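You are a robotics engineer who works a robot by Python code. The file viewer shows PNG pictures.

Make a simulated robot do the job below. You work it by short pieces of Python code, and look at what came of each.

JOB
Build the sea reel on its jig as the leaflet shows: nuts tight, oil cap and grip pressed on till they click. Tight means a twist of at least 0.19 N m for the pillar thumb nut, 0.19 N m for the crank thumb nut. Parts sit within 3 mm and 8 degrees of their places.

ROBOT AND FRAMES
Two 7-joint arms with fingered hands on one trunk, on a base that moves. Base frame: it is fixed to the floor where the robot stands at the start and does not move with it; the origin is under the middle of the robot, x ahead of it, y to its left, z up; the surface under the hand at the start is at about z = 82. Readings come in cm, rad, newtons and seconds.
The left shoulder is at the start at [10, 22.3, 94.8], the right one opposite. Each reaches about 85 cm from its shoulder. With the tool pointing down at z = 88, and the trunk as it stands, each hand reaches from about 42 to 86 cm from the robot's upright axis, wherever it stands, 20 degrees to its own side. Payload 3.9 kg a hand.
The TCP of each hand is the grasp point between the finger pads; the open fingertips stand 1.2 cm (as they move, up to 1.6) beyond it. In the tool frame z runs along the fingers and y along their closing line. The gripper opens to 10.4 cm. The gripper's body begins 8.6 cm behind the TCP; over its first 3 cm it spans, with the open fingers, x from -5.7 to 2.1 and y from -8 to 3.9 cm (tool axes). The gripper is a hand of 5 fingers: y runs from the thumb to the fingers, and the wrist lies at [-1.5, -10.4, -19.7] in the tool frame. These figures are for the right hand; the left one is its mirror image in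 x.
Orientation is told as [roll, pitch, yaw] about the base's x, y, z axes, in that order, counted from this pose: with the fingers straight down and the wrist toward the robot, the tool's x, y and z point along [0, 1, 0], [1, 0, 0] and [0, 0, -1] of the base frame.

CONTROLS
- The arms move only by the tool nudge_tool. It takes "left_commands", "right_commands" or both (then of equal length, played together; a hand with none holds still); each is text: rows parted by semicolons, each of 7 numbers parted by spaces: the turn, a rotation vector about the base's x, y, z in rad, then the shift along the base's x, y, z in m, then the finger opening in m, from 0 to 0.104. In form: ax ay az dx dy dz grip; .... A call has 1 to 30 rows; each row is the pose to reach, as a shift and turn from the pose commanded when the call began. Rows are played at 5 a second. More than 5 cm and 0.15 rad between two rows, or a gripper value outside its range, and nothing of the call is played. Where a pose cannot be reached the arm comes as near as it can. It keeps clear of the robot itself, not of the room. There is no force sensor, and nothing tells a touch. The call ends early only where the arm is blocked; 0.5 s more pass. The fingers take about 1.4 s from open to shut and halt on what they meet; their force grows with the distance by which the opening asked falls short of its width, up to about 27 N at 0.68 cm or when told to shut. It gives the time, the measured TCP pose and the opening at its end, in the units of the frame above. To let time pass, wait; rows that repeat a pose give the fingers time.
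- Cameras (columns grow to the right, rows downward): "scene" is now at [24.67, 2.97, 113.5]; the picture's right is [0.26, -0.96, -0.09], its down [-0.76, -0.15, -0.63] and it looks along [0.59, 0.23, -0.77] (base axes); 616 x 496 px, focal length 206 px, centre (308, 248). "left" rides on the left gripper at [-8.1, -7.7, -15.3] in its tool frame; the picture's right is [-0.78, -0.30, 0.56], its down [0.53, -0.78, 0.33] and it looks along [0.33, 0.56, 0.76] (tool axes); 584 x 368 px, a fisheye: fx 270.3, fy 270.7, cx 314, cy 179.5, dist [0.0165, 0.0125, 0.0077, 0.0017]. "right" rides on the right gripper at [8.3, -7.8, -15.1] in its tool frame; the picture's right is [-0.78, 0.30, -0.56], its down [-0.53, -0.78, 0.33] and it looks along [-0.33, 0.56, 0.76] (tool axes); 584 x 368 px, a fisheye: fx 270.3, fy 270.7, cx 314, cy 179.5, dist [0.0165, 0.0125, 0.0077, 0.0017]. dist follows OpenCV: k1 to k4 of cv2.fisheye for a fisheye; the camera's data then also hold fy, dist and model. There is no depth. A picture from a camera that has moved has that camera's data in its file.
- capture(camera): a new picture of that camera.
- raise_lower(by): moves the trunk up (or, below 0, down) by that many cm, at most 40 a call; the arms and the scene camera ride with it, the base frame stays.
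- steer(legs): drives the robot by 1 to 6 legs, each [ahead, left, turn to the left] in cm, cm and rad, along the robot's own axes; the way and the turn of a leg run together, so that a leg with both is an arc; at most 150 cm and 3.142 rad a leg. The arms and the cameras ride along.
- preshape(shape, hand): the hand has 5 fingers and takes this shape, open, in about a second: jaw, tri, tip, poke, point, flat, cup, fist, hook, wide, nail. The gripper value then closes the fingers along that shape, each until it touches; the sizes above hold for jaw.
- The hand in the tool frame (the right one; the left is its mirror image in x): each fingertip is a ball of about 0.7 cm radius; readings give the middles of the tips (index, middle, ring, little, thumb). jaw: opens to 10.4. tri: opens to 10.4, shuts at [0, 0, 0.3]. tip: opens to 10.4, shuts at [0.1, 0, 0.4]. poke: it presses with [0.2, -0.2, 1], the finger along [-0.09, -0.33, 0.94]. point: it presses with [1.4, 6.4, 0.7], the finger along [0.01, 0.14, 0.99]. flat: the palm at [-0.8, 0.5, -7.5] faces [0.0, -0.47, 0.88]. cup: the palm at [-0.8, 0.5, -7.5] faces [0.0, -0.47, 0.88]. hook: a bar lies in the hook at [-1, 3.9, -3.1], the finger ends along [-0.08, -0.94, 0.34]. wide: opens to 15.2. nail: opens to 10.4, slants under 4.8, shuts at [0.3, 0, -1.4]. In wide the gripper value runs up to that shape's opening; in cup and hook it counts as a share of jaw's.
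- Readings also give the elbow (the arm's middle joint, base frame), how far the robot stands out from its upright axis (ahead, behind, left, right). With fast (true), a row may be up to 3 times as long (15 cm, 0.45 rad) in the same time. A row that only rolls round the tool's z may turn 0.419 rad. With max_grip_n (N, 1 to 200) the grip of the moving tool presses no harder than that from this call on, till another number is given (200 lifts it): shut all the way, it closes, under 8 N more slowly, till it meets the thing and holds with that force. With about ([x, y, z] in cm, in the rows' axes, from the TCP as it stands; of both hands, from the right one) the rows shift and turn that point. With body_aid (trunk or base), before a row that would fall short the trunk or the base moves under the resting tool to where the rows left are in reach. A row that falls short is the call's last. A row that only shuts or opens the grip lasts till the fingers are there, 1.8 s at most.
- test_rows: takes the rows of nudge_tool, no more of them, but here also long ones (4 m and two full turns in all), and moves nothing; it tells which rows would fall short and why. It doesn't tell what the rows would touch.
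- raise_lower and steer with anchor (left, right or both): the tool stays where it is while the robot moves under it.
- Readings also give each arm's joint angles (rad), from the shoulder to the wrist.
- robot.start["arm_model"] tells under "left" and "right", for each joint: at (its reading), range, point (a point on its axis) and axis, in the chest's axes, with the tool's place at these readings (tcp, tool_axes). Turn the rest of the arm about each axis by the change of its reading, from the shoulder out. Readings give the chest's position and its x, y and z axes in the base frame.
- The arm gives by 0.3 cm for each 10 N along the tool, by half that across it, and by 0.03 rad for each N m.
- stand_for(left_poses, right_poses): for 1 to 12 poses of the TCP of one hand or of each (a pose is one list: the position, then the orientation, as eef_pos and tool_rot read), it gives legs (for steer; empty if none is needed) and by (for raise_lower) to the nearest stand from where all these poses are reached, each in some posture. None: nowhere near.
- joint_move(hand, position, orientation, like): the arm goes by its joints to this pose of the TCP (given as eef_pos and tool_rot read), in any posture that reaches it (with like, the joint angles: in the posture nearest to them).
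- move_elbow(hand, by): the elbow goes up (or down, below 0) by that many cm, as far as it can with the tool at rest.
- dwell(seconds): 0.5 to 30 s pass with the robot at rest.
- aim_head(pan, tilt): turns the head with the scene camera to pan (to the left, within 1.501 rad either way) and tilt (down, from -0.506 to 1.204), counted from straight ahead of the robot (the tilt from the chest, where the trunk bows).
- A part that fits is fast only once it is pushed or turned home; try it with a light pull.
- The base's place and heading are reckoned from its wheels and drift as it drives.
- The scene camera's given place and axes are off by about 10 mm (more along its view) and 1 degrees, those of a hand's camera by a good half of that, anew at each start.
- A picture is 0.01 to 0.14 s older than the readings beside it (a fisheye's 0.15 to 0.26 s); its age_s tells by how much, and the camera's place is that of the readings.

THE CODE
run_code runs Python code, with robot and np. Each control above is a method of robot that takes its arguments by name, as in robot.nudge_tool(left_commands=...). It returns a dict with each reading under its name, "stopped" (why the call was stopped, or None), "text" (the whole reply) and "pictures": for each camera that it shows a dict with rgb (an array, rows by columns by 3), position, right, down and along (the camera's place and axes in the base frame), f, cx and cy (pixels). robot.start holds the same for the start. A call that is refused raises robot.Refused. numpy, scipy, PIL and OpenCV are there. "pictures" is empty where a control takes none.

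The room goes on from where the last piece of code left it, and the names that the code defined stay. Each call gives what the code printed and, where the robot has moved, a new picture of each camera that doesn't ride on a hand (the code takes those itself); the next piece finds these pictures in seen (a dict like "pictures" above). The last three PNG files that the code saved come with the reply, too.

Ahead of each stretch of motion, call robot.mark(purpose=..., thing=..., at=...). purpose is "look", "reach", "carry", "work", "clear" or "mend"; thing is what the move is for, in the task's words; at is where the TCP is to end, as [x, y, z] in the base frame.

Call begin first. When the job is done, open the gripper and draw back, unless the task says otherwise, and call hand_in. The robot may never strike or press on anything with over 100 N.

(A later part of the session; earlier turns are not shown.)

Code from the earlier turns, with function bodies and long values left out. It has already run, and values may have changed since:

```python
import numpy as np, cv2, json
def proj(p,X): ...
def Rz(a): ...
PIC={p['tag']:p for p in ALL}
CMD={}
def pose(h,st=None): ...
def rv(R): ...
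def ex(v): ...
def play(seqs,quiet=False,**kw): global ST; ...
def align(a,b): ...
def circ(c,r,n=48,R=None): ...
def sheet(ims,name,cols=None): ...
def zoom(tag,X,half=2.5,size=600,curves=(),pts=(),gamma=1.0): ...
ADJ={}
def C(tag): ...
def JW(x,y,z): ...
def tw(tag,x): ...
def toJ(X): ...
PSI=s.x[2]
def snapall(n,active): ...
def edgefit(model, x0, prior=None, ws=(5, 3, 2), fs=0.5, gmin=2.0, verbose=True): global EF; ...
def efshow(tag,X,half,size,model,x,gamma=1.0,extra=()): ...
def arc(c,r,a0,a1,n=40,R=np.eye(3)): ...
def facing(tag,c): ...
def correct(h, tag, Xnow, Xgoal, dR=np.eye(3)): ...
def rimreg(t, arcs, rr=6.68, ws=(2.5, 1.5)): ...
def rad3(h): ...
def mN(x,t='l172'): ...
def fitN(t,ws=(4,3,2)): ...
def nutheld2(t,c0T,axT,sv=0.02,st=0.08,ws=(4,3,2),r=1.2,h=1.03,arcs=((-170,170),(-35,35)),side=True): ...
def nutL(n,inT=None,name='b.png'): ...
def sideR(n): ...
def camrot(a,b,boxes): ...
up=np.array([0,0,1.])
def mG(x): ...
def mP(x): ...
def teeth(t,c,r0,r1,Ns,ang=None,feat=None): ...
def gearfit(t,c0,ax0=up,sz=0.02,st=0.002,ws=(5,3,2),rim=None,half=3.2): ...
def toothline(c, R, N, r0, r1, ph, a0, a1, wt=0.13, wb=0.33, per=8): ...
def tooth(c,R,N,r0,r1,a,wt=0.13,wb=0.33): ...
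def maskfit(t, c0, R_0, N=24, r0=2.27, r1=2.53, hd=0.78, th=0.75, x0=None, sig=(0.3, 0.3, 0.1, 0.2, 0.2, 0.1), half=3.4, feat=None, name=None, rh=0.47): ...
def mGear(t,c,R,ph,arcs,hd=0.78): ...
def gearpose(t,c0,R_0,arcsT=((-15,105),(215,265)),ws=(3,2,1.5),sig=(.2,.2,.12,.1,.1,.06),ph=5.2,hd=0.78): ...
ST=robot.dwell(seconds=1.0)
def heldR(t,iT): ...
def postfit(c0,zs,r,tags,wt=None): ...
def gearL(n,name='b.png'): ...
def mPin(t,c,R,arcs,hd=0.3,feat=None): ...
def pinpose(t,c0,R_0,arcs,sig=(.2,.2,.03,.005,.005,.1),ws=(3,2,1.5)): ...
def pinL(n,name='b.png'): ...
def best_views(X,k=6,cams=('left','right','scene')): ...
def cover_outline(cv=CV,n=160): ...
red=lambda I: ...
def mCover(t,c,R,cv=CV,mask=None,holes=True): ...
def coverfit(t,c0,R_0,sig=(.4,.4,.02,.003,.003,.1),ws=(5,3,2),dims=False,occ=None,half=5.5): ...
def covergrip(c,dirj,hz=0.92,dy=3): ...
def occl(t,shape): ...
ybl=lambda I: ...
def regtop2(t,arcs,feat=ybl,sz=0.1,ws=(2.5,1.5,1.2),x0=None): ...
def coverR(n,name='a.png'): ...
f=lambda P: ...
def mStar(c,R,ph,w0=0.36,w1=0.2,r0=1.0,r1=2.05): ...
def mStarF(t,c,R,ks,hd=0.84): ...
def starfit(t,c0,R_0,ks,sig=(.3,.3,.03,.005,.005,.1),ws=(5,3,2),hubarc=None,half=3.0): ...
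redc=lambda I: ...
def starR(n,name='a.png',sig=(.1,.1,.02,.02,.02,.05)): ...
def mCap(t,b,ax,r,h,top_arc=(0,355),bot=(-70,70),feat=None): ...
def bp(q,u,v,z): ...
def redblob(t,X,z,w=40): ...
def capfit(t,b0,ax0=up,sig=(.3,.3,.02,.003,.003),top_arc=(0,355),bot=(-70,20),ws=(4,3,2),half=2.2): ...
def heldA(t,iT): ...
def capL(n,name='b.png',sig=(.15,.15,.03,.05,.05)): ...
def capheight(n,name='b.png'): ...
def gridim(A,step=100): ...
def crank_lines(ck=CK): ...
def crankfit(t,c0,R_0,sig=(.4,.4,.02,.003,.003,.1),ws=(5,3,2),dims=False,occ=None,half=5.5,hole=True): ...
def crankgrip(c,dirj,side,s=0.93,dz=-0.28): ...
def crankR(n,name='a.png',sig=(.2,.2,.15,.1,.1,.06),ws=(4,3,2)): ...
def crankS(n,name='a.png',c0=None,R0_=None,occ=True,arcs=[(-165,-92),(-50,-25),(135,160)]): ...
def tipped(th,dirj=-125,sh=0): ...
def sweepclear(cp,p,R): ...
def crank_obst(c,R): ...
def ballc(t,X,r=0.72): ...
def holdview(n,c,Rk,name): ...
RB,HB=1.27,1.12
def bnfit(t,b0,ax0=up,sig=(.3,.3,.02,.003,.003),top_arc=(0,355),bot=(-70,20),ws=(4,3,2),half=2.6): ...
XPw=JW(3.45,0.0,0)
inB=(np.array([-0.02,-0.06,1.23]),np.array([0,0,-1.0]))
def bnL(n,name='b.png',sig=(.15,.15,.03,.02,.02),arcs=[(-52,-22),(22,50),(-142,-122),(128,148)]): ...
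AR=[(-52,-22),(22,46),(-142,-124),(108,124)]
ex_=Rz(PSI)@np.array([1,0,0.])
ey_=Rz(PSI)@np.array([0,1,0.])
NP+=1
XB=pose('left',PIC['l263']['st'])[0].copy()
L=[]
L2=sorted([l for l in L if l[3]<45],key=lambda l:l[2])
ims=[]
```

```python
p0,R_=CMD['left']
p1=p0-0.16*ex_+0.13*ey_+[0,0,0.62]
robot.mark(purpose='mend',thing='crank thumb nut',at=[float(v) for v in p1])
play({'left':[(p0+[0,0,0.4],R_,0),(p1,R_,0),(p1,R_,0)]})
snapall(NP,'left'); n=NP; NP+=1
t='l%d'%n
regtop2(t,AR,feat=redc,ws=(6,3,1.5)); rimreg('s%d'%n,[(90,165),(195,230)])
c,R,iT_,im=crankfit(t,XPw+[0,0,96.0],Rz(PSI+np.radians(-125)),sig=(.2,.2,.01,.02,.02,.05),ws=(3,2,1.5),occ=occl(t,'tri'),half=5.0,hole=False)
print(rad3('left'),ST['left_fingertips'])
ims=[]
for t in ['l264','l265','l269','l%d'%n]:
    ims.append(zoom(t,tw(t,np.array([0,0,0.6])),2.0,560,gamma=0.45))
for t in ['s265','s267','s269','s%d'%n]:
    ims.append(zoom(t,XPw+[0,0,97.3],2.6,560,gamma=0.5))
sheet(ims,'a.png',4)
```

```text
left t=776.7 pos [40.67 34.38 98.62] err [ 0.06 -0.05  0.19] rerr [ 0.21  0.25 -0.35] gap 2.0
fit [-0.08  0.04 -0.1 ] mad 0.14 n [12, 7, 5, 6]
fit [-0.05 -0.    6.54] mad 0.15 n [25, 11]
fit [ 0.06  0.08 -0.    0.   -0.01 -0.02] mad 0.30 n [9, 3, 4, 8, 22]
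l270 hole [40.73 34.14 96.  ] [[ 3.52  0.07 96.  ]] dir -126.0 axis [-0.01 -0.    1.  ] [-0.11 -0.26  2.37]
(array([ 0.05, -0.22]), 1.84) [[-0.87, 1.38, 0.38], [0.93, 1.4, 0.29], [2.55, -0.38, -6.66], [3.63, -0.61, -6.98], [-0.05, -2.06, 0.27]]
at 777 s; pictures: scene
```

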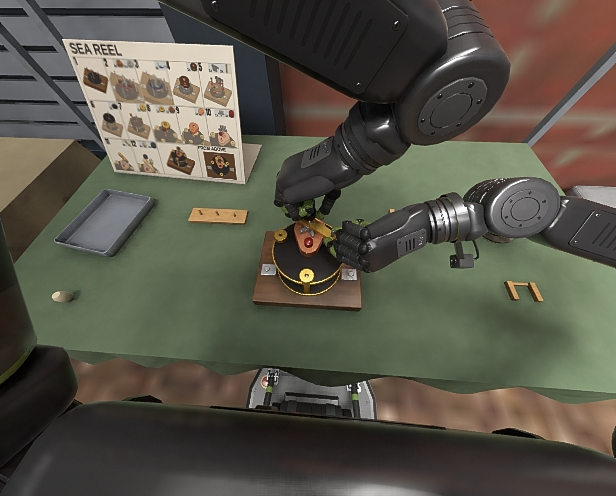

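View /workdir/runs/start0/a.png

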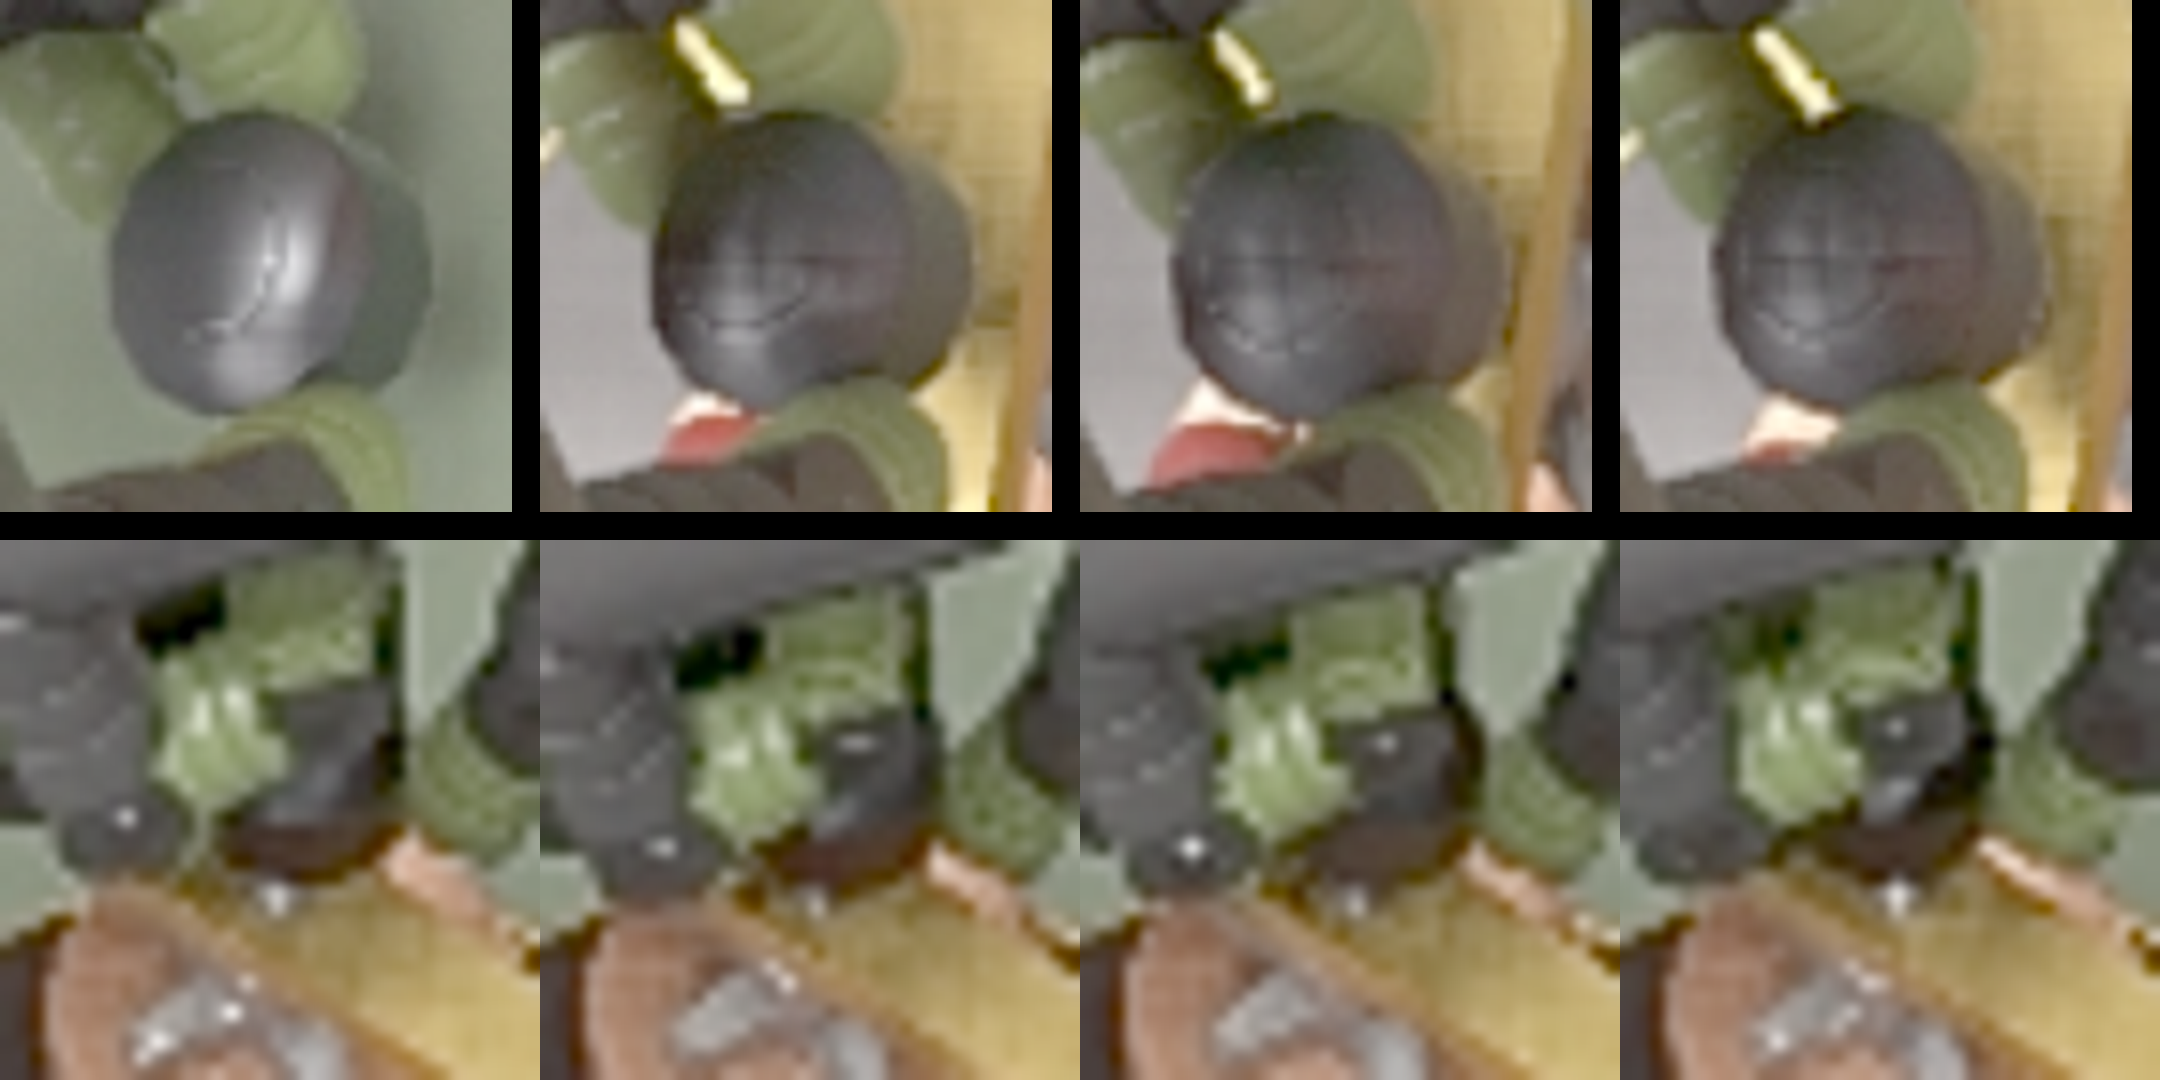

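```python
def mHead(t,c,ax,r,hw,far=(120,250),near=(-45,60),bot=(-25,60)):
    # c = middle of the head's top ring
    R=align(up,ax); a=facing(t,c)
    return [(t,arc(c,r,a+far[0],a+far[1],30,R),None,0),(t,arc(c,r,a+near[0],a+near[1],20,R),None,0),(t,arc(c-hw*ax,r,a+bot[0],a+bot[1],16,R),None,0)]
ims=[]
for zt in (0.11,-0.1):
    t='l264'; c0=tw(t,np.array([-0.05,-0.08,zt]))
    m=lambda x:mHead(t,c0+np.r_[x[:2],0],up,x[2],x[3])
    x=edgefit(m,[0,0,1.25,1.05],ws=(3,2,1.5),gmin=0.8)
    pm,Rm=PIC[t]['tool']; print(zt,'in tool',Rm.T@(c0+np.r_[x[:2],0]-pm-ADJ.get(t,0)),x[2:])
ims.append(efshow(t,c0,2.0,640,m,x,gamma=0.5)); rH,hW=x[2],x[3]
def headfit(t,zt=-0.1,c0=(-0.1,-0.15),**kw):
    pm,Rm=PIC[t]['tool']; c0=tw(t,np.r_[c0,zt])
    m=lambda x:mHead(t,c0+x[:3],ex(np.r_[x[3:5],0])@up,rH,hW,**kw)
    x=edgefit(m,np.zeros(5),prior=lambda x:x/np.array([.3,.3,.03,.15,.15]),ws=(3,2,1.5),gmin=0.6)
    c=c0+x[:3]; ax=ex(np.r_[x[3:5],0])@up; b=c-1.33*ax
    print(t,'top ring',toJ(c),'axis',np.round(Rz(-PSI)@ax,3),'bottom',toJ(b),'in tool',Rm.T@(b-pm-ADJ.get(t,0)))
    return c,ax,efshow(t,c0,2.0,640,m,x,gamma=0.5)
S_=[]
for n in (265,269,270):
    c,ax,im=headfit('l%d'%n); ims.append(im); R=align(up,ax)
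    S_.append(zoom('s%d'%n,XPw+[0,0,97.3],2.6,560,curves=[(circ(c-hW*ax,rH,30,R),'yellow'),(circ(c,rH,30,R),'cyan')],gamma=0.5))
sheet(ims+[S_[0]]+S_,'a.png',4)
```

```text
fit [0.   0.01 1.25 1.08] mad 0.34 n [30, 18, 15]
0.11 in tool [-0.04 -0.07  0.11] [1.25 1.08]
fit [-0.04 -0.13  1.24  1.07] mad 0.34 n [30, 18, 15]
-0.1 in tool [-0.15 -0.17 -0.1 ] [1.24 1.07]
fit [ 0.1  -0.01  0.   -0.01  0.06] mad 0.25 n [19, 14, 16]
l265 top ring [[ 3.58 -0.2  98.85]] axis [0.06 0.   1.  ] bottom [[ 3.5  -0.21 97.52]] in tool [-0.12 -0.18  1.23]
fit [ 0.04 -0.09  0.03  0.07  0.16] mad 0.42 n [18, 19, 16]
l269 top ring [[ 3.63 -0.19 98.2 ]] axis [ 0.14 -0.1   0.98] bottom [[ 3.44 -0.06 96.89]] in tool [ 0.06 -0.14  1.18]
fit [ 0.04 -0.    0.03  0.05  0.14] mad 0.43 n [19, 17, 15]
l270 top ring [[ 3.57  0.16 98.5 ]] axis [ 0.12 -0.07  0.99] bottom [[ 3.4   0.26 97.18]] in tool [ 0.03 -0.08  1.19]
at 777 s; pictures: none, as the robot has not moved
```

View /workdir/runs/start0/a.png

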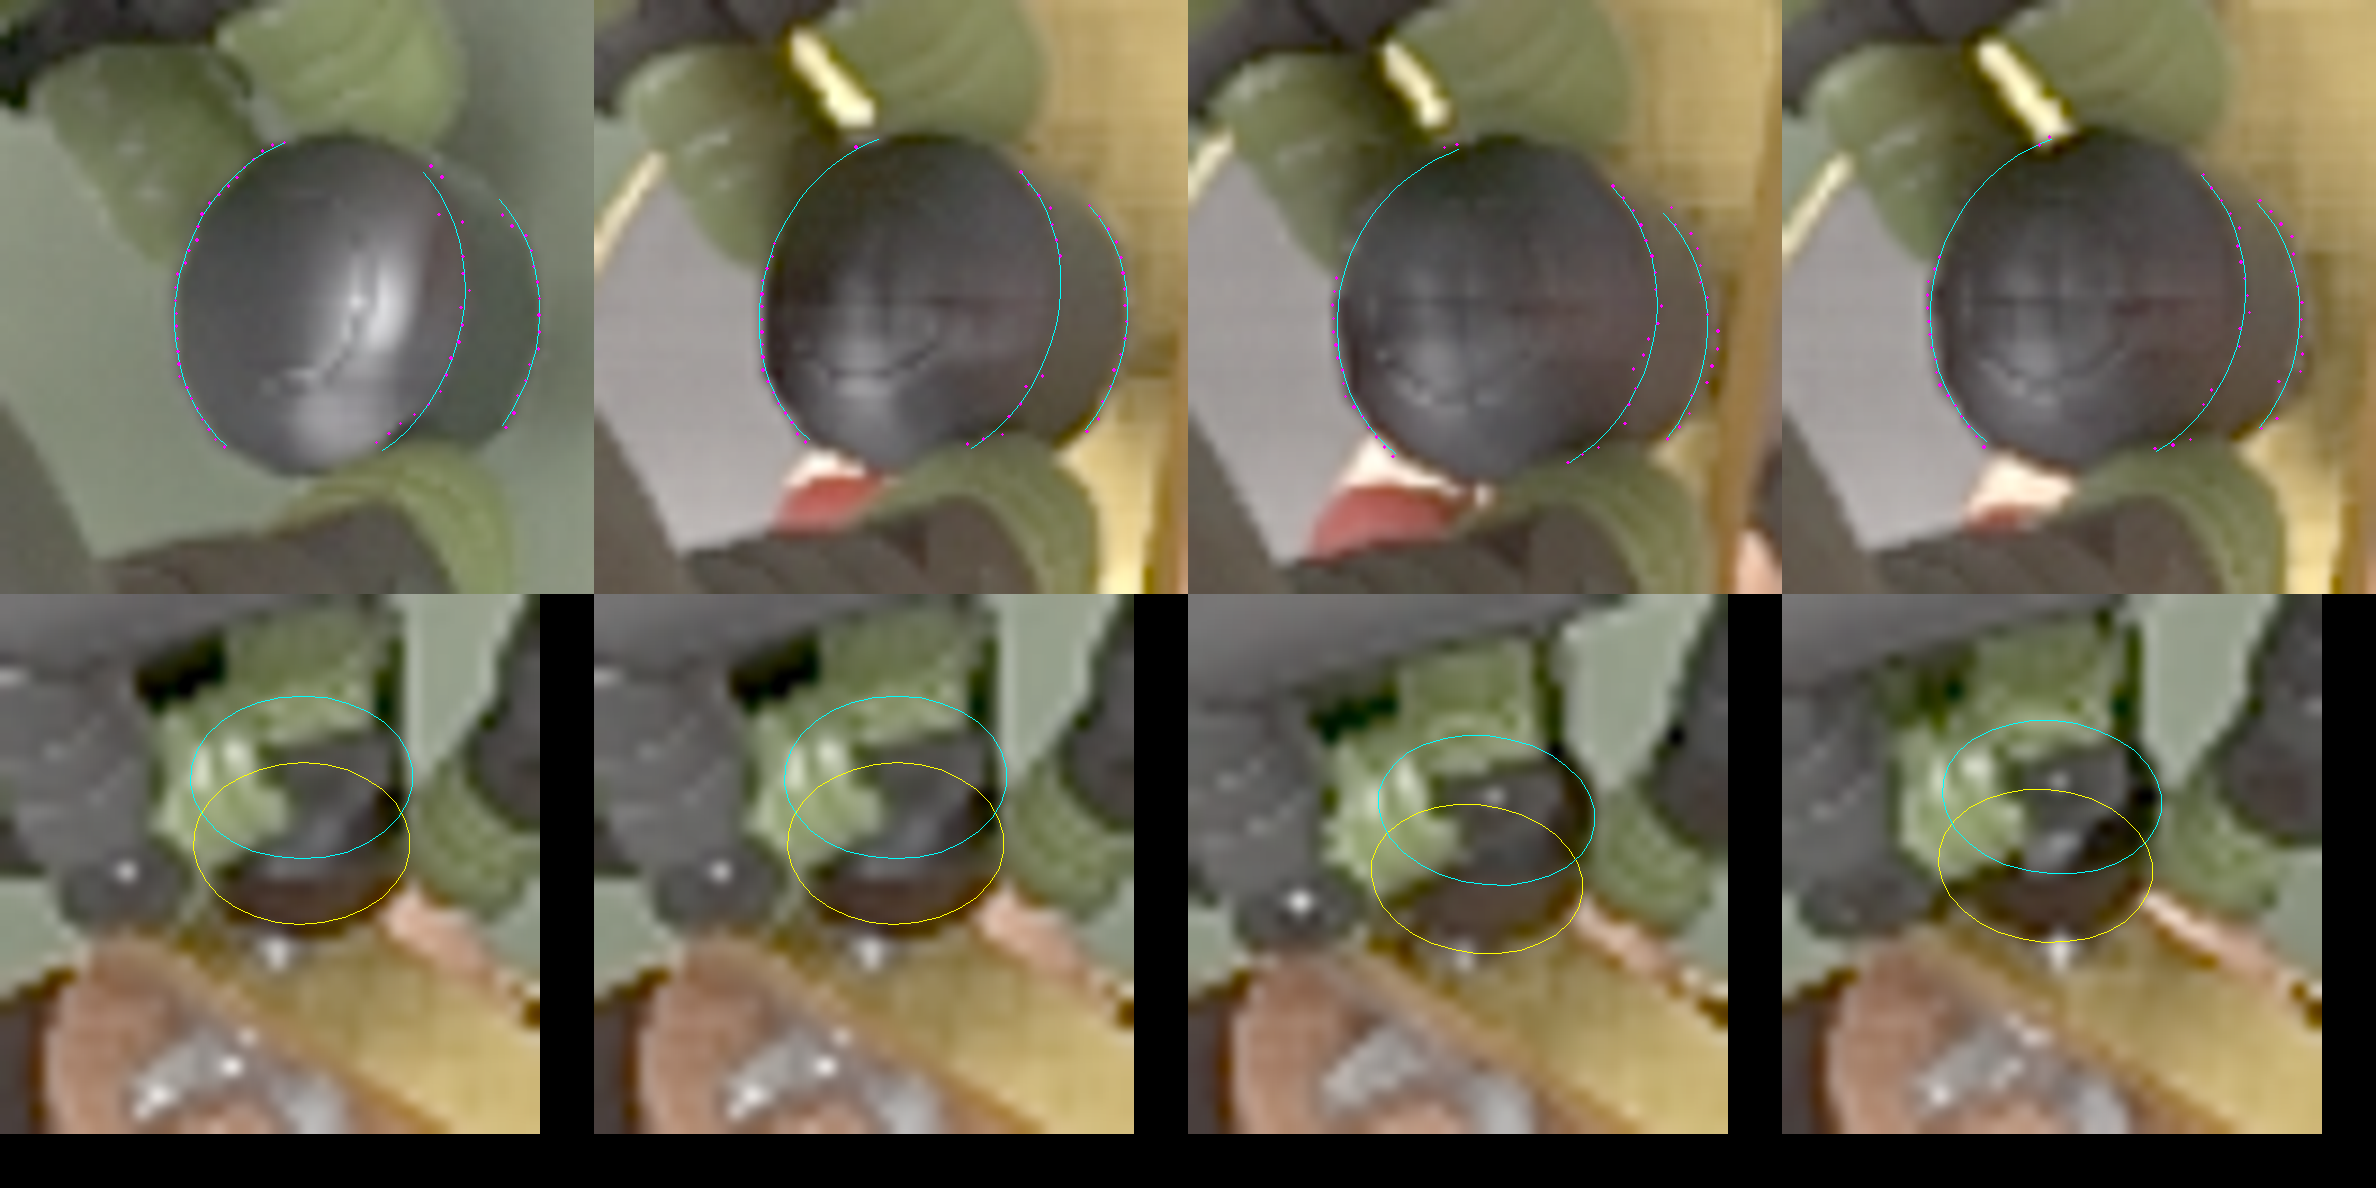

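```python
t='l270'
bnow=JW(3.38,0.28,97.18); axn=Rz(PSI)@np.array([0.085,-0.055,1.]); axn/=np.linalg.norm(axn)
dR=align(axn,up)
p1,R1=correct('left',t,bnow,JW(3.49,0.03,97.12),dR)
print(p1-CMD['left'][0])
robot.mark(purpose='carry',thing='crank thumb nut',at=[float(v) for v in p1])
p0,R_=CMD['left']
play({'left':[((p0+p1)/2,ex(rv(dR)/2)@R_,0),(p1,R1,0),(p1,R1,0)]})
def meas(n,name='a.png',zt=-0.04):
    t='l%d'%n
    regtop2(t,AR,feat=redc,ws=(6,3,1.5)); rimreg('s%d'%n,[(90,165),(195,230)])
    ck,R,iT_,im0=crankfit(t,XPw+[0,0,96.0],Rz(PSI+np.radians(-125)),sig=(.2,.2,.01,.02,.02,.05),ws=(3,2,1.5),occ=occl(t,'tri'),half=5.0,hole=False)
    c,ax,im=headfit(t,zt); R=align(up,ax)
    sheet([im0,im,zoom('s%d'%n,XPw+[0,0,97.3],2.6,560,curves=[(circ(c-hW*ax,rH,30,R),'yellow'),(circ(c,rH,30,R),'cyan')],gamma=0.5)],name)
    print('tcp',toJ(PIC[t]['tool'][0]+ADJ[t]),rad3('left'))
    return c,ax,ck
snapall(NP,'left'); n=NP; NP+=1
c,ax,ck=meas(n)
```

```text
[ 0.04 -0.18 -0.06]
left t=777.8 pos [40.72 34.07 98.5 ] err [ 0.07 -0.18  0.13] rerr [ 0.04  0.36 -0.13] gap 2.03
fit [-0.1   0.03 -0.14] mad 0.16 n [12, 6, 4, 5]
fit [-0.03 -0.01  6.54] mad 0.13 n [25, 11]
fit [ 0.08  0.06 -0.    0.   -0.01 -0.03] mad 0.31 n [8, 4, 2, 8, 8, 13]
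l271 hole [40.75 34.12 96.  ] [[ 3.54  0.05 96.  ]] dir -126.7 axis [-0.01 -0.    1.  ] [0.07 0.18 2.35]
fit [-0.    0.03  0.03  0.03  0.04] mad 0.57 n [19, 16, 16]
l271 top ring [[ 3.49 -0.14 98.44]] axis [ 0.04 -0.04  1.  ] bottom [[ 3.45 -0.09 97.11]] in tool [ 0.06 -0.01  1.24]
tcp [[ 3.41 -0.02 98.35]] (array([ 0.05, -0.22]), 1.84)
at 778 s; pictures: scene
```

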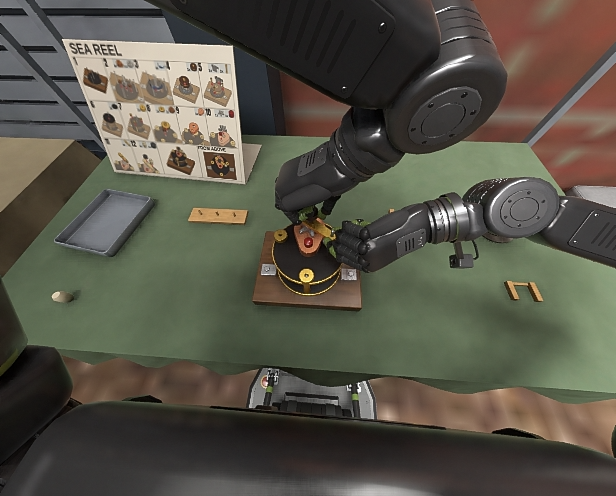

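View /workdir/runs/start0/a.png

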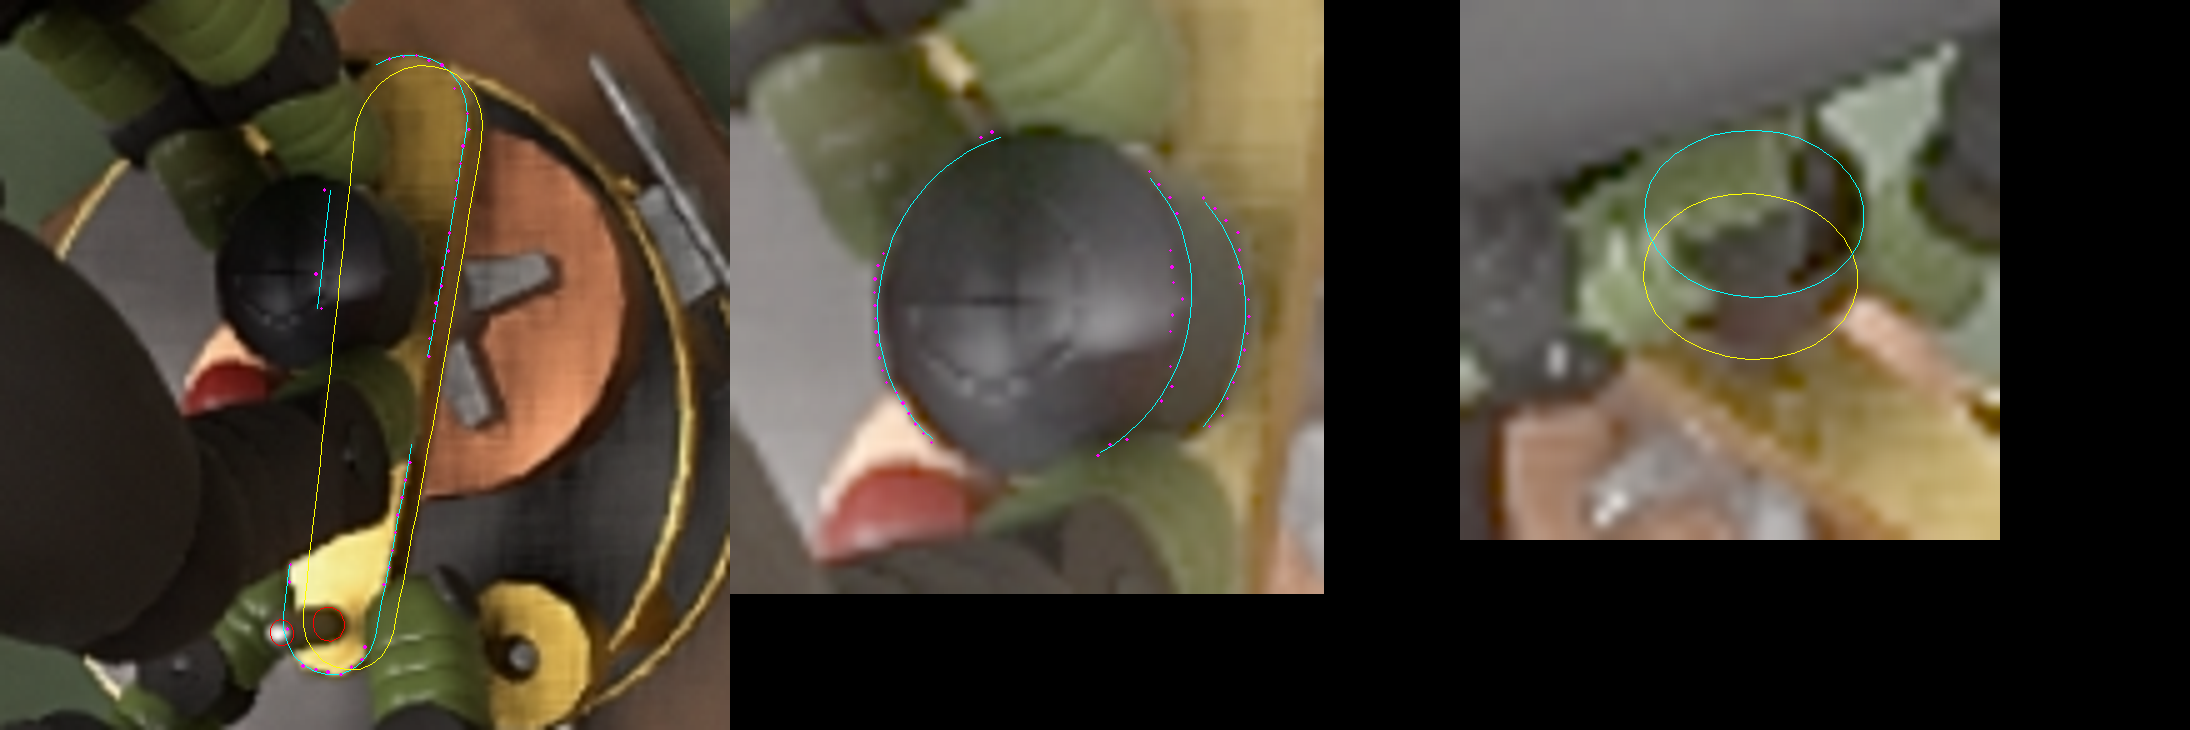

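```python
p0,R_=CMD['left']
p1=p0+0.04*ex_+0.07*ey_
robot.mark(purpose='carry',thing='crank thumb nut',at=[float(v) for v in p1-[0,0,0.48]])
play({'left':[(p1,R_,0),(p1-[0,0,0.15],R_,0),(p1-[0,0,0.32],R_,0),(p1-[0,0,0.48],R_,0),(p1-[0,0,0.48],R_,0)]})
snapall(NP,'left'); n=NP; NP+=1
c,ax,ck=meas(n)
```

```text
left t=778.8 pos [40.72 34.2  98.1 ] err [ 0.05 -0.13  0.21] rerr [ 0.04  0.36 -0.02] gap 2.11
fit [-0.09  0.05 -0.06] mad 0.17 n [12, 5, 5, 5]
fit [-0.03 -0.01  6.54] mad 0.15 n [25, 11]
fit [ 0.07  0.08 -0.    0.01 -0.   -0.03] mad 0.29 n [11, 4, 2, 8, 6, 12]
l272 hole [40.74 34.14 96.  ] [[ 3.53  0.07 96.  ]] dir -126.8 axis [-0.01 -0.01  1.  ] [0.08 0.03 2.04]
fit [0.02 0.05 0.03 0.15 0.09] mad 0.56 n [28, 11, 10]
l272 top ring [[ 3.56  0.02 98.12]] axis [ 0.07 -0.16  0.98] bottom [[ 3.48  0.24 96.81]] in tool [0.09 0.16 1.22]
tcp [[ 3.45  0.14 98.04]] (array([ 0.05, -0.22]), 1.84)
at 779 s; pictures: scene
```

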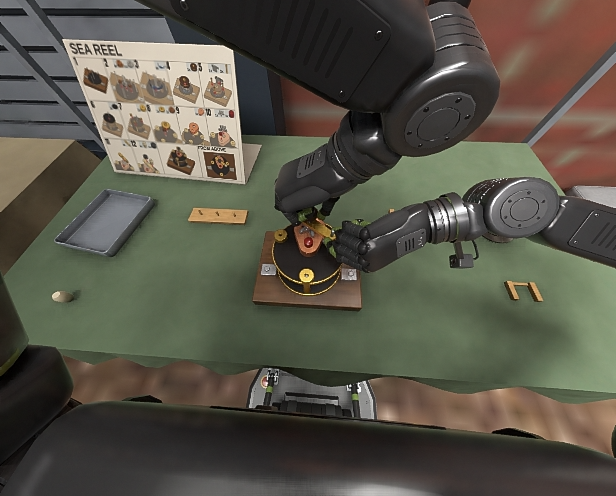

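View /workdir/runs/start0/a.png

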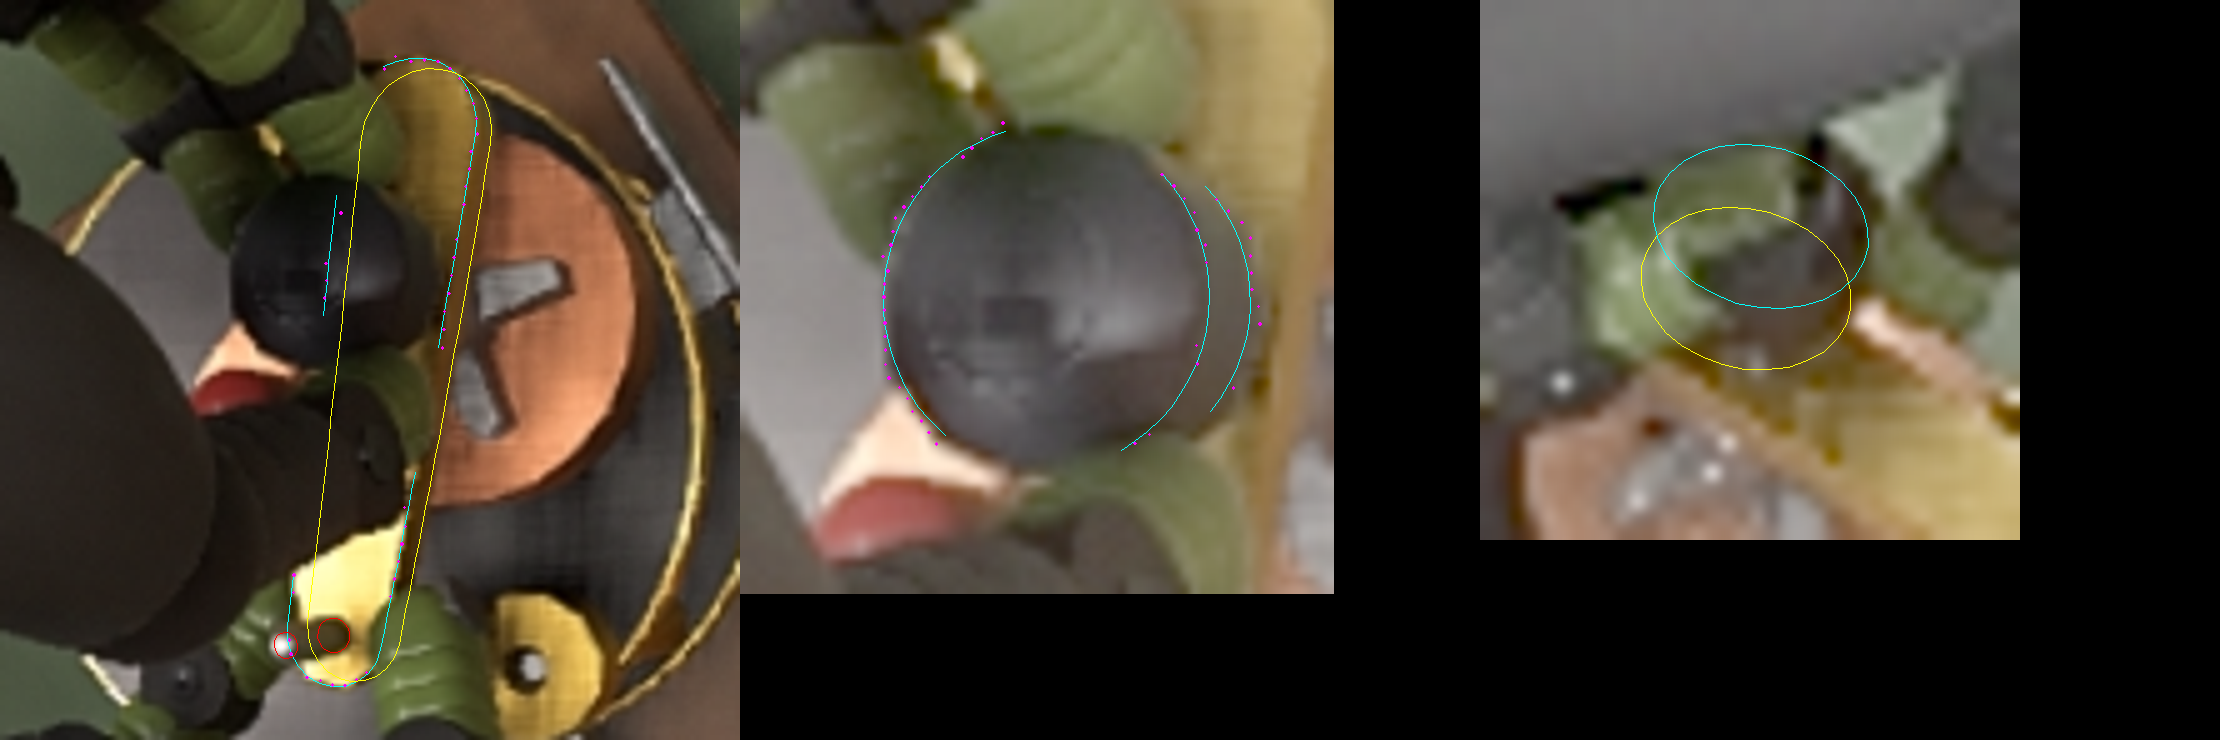

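```python
XB2=JW(28.35,-4.39,82.6)
L=[]
for t,p in PIC.items():
    try:
        q=C(t); uv=proj(q,XB2)[0]; H,W=q['rgb'].shape[:2]; d=q['position']-XB2
        if 10<uv[0]<W-10 and 10<uv[1]<H-10 and np.dot(-d,q['along'])>0 and p['st']['time_s']<763 and p['cam']!='scene':
            el=np.degrees(np.arctan2(d[2],np.hypot(*d[:2])))
            if el<36 and np.linalg.norm(d)<60:
                pat=q['rgb'][int(uv[1])-9:int(uv[1])+10,int(uv[0])-9:int(uv[0])+10].astype(float)
                g=(pat[...,1]-pat[...,2]); edge=np.r_[g[0],g[-1],g[:,0],g[:,-1]]
                L.append((round(el),round(np.linalg.norm(d)),t,round(float((edge>10).mean()),2),round(float(pat.sum(2).min()/np.median(pat.sum(2))),2)))
    except Exception as e: pass
L=[l for l in L if l[3]>0.7 and l[4]<0.6]; L.sort(); print(L)
sel=[]; 
for l in L:
    if not any(abs(l[0]-s[0])<2 and abs(l[1]-s[1])<3 for s in sel): sel.append(l)
print(sel)
sheet([zoom(l[2],XB2,2.6,440,gamma=0.55) for l in sel[:10]],'a.png',5)
```

```text
[(15, 51, 'l12', 0.8, 0.2), (15, 51, 'l13', 0.79, 0.24), (16, 54, 'l238', 1.0, 0.15), (16, 58, 'r218', 1.0, 0.19), (16, 58, 'r219', 1.0, 0.17), (17, 51, 'l8', 0.79, 0.2), (17, 51, 'l9', 0.79, 0.2), (18, 51, 'l11', 0.8, 0.2), (18, 52, 'l14', 0.79, 0.22), (18, 54, 'l237', 1.0, 0.17), (18, 54, 'l239', 1.0, 0.17), (18, 59, 'r220', 1.0, 0.17), (19, 59, 'r217', 1.0, 0.18), (20, 47, 'r46', 0.88, 0.2), (20, 47, 'r47', 0.89, 0.21), (20, 52, 'l10', 0.83, 0.18), (20, 52, 'l7', 0.8, 0.21), (21, 47, 'r45', 0.83, 0.2), (22, 45, 'l5', 0.95, 0.26), (22, 45, 'l5b', 0.95, 0.24), (22, 45, 'l6', 0.95, 0.27), (22, 50, 'l90', 0.8, 0.28), (23, 48, 'r44', 1.0, 0.21), (31, 51, 'r43', 1.0, 0.21), (34, 50, 'l4', 1.0, 0.19), (35, 41, 'r75', 0.99, 0.32), (35, 44, 'l194', 0.83, 0.21)]
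[(15, 51, 'l12', 0.8, 0.2), (16, 54, 'l238', 1.0, 0.15), (16, 58, 'r218', 1.0, 0.19), (17, 51, 'l8', 0.79, 0.2), (18, 54, 'l237', 1.0, 0.17), (18, 59, 'r220', 1.0, 0.17), (20, 47, 'r46', 0.88, 0.2), (20, 52, 'l10', 0.83, 0.18), (22, 45, 'l5', 0.95, 0.26), (22, 50, 'l90', 0.8, 0.28), (31, 51, 'r43', 1.0, 0.21), (34, 50, 'l4', 1.0, 0.19), (35, 41, 'r75', 0.99, 0.32), (35, 44, 'l194', 0.83, 0.21)]
at 779 s; pictures: none, as the robot has not moved
```

View /workdir/runs/start0/a.png

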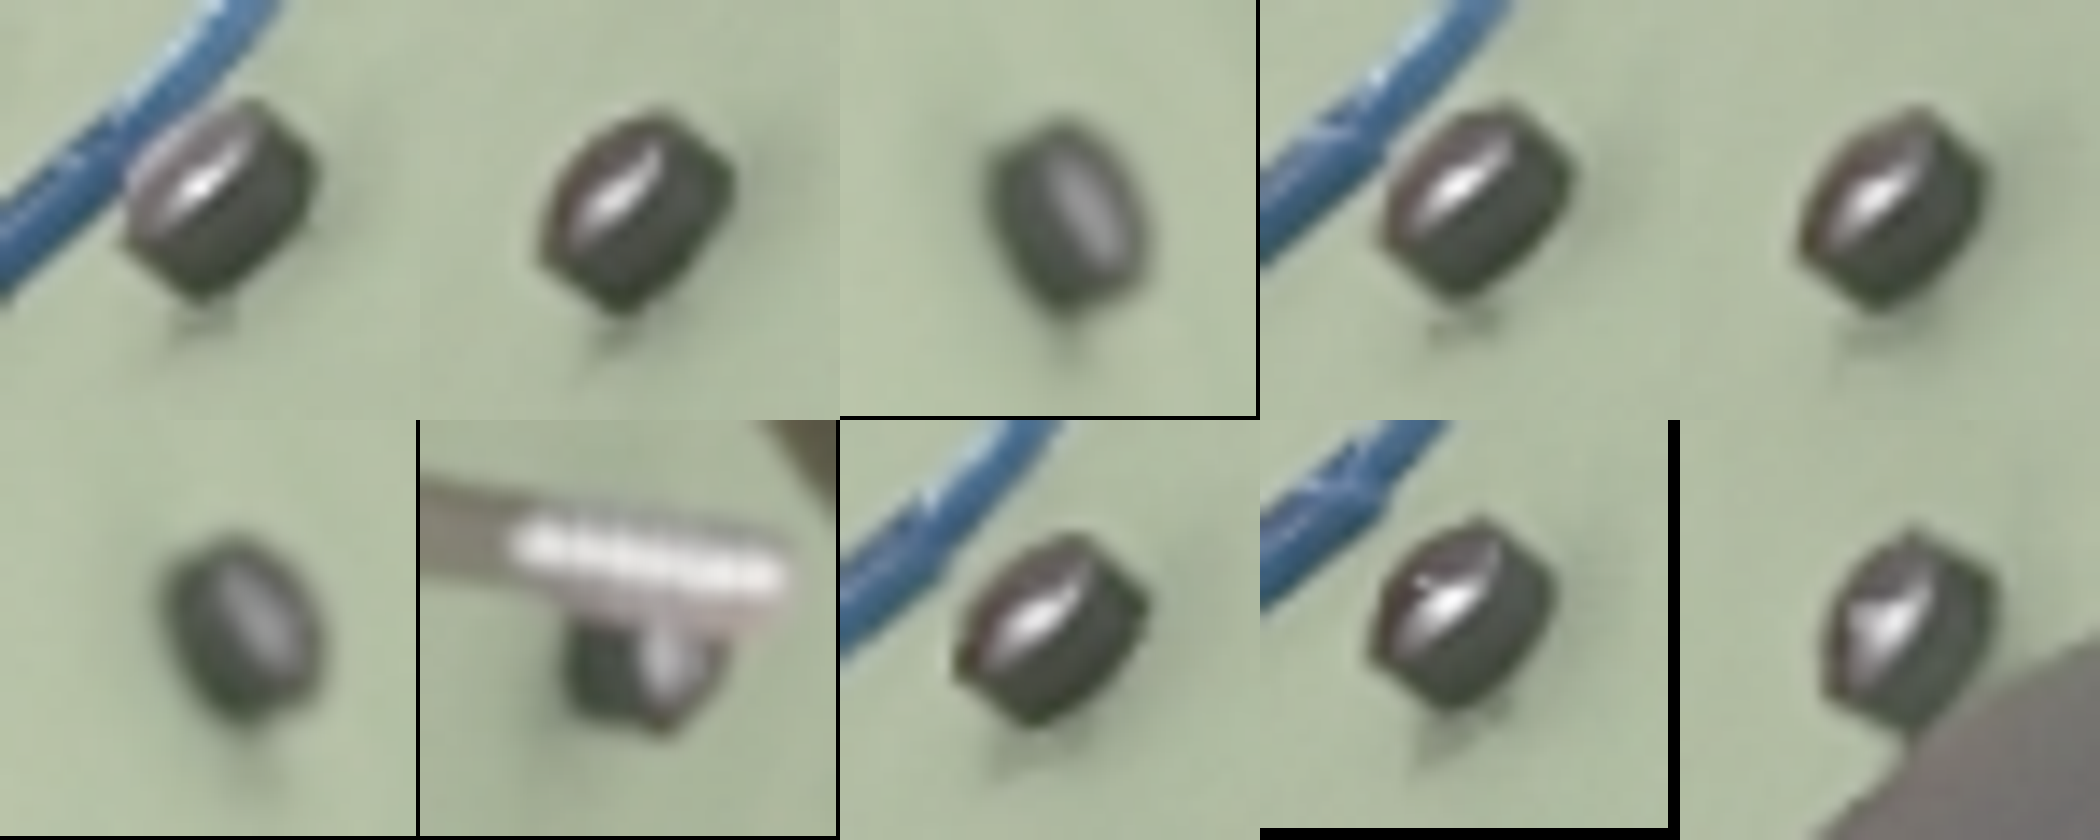

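```python
p0,R_=CMD['left']
p1=p0-0.10*ex_+0.11*ey_
robot.mark(purpose='carry',thing='crank thumb nut',at=[float(v) for v in p1-[0,0,0.05]])
play({'left':[((p0+p1)/2+[0,0,0.08],R_,0),(p1+[0,0,0.08],R_,0),(p1-[0,0,0.05],R_,0),(p1-[0,0,0.05],R_,0)]})
snapall(NP,'left'); n=NP; NP+=1
c,ax,ck=meas(n,zt=-0.1); print(CMD['left'][0])
```

```text
left t=779.7 pos [40.57 34.37 97.84] err [ 0.01 -0.05  0.  ] rerr [ 0.04  0.42 -0.02] gap 2.01
fit [-0.04 -0.03  0.  ] mad 0.21 n [12, 6, 5, 5]
fit [-0.03 -0.01  6.54] mad 0.11 n [25, 11]
fit [ 0.08  0.07 -0.    0.   -0.02 -0.03] mad 0.33 n [11, 7, 2, 10, 6, 13]
l273 hole [40.75 34.13 96.  ] [[ 3.54  0.06 96.  ]] dir -126.8 axis [-0.02 -0.    1.  ] [-0.06 -0.06  1.86]
fit [ 0.03  0.03  0.03 -0.    0.03] mad 0.44 n [19, 15, 14]
l273 top ring [[ 3.46  0.09 97.98]] axis [ 0.03 -0.    1.  ] bottom [[ 3.42  0.1  96.65]] in tool [ 0.01 -0.06  1.2 ]
tcp [[ 3.34  0.22 97.84]] (array([-0.07, -0.14]), 1.92)
[40.56 34.42 97.84]
at 780 s; pictures: scene
```

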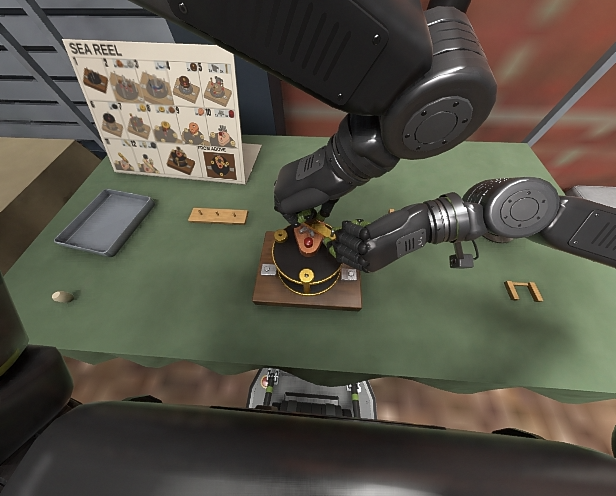

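View /workdir/runs/start0/a.png

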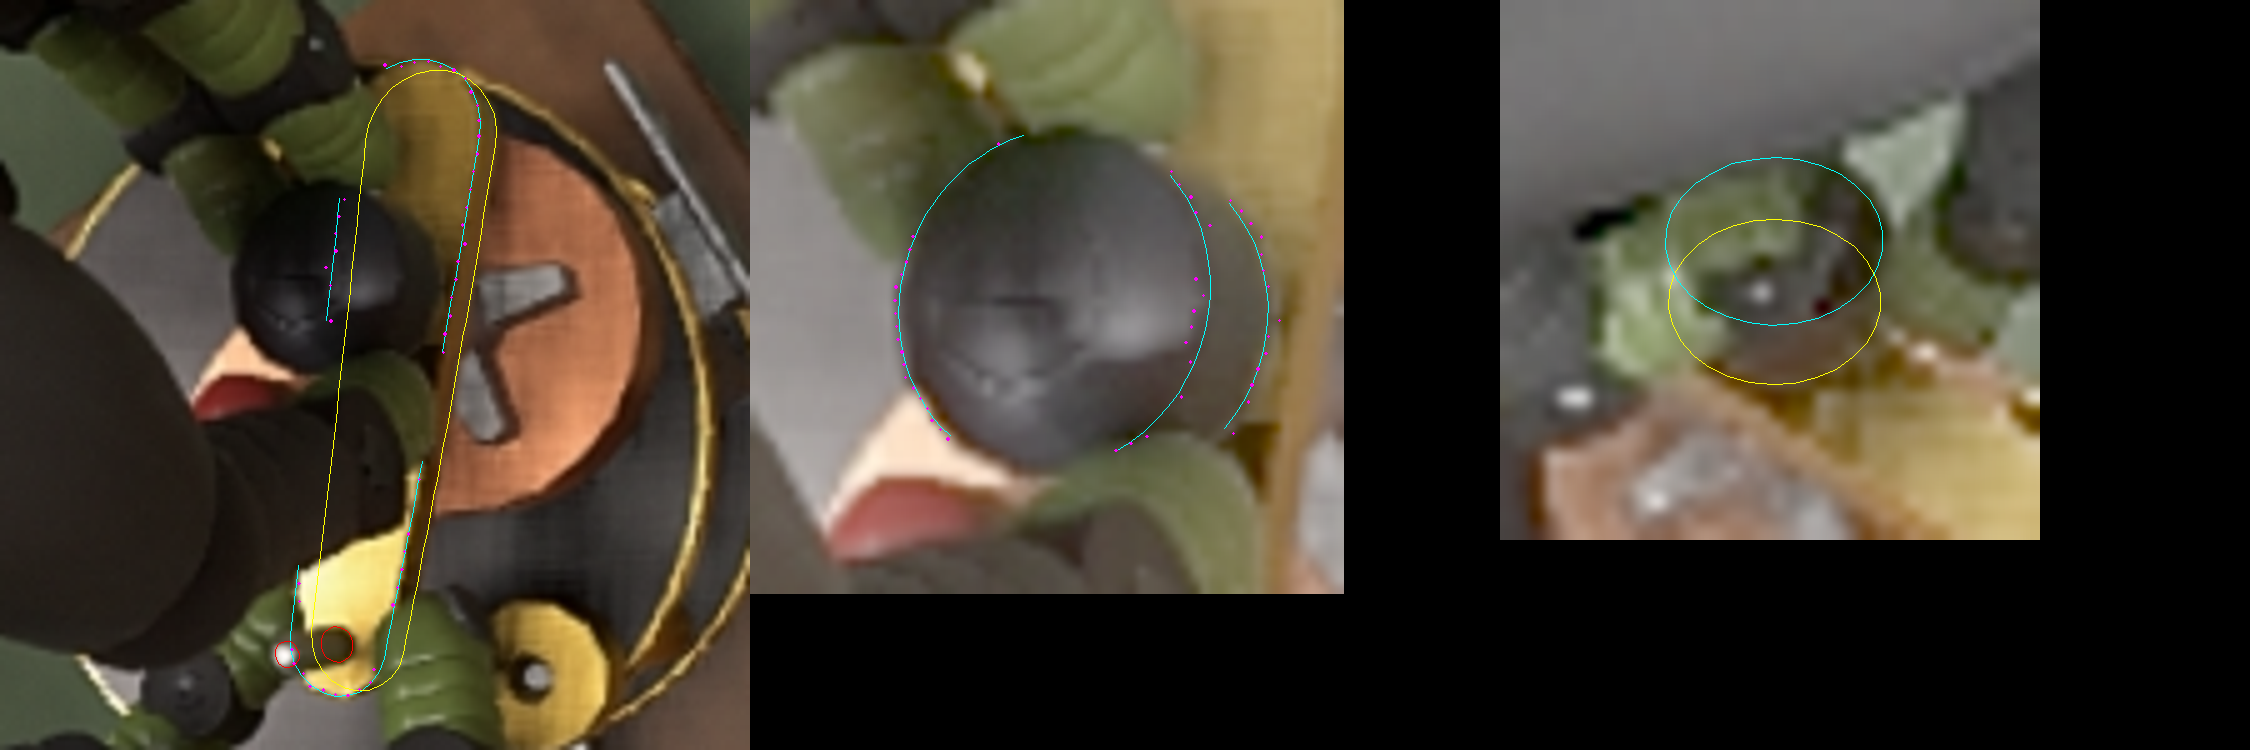

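```python
p0,R_=CMD['left']
robot.mark(purpose='carry',thing='crank thumb nut',at=[float(v) for v in p0-[0,0,0.35]])
play({'left':[(p0-[0,0,0.13],R_,0),(p0-[0,0,0.26],R_,0),(p0-[0,0,0.35],R_,0)]})
snapall(NP,'left'); n=NP; NP+=1
c,ax,ck=meas(n,zt=-0.1); print(CMD['left'][0])
```

```text
left t=780.6 pos [40.73 34.26 97.69] err [ 0.17 -0.16  0.2 ] rerr [ 0.04  0.36 -0.13] gap 2.01
fit [-0.17  0.11 -0.09] mad 0.16 n [12, 6, 4, 5]
fit [-0.04  0.    6.54] mad 0.10 n [25, 11]
fit [ 0.1   0.07 -0.   -0.   -0.02 -0.04] mad 0.35 n [10, 8, 2, 9, 5, 12]
l274 hole [40.77 34.13 96.  ] [[ 3.56  0.05 96.  ]] dir -127.0 axis [-0.02  0.01  1.  ] [-0.13 -0.1   1.59]
fit [-0.03 -0.07  0.03  0.12 -0.04] mad 0.51 n [18, 11, 13]
l274 top ring [[ 3.36  0.03 97.71]] axis [-0.06 -0.12  0.99] bottom [[ 3.43  0.18 96.39]] in tool [-0.02  0.    1.18]
tcp [[ 3.32  0.25 97.57]] (array([ 0.05, -0.18]), 1.88)
[40.56 34.42 97.49]
at 781 s; pictures: scene
```

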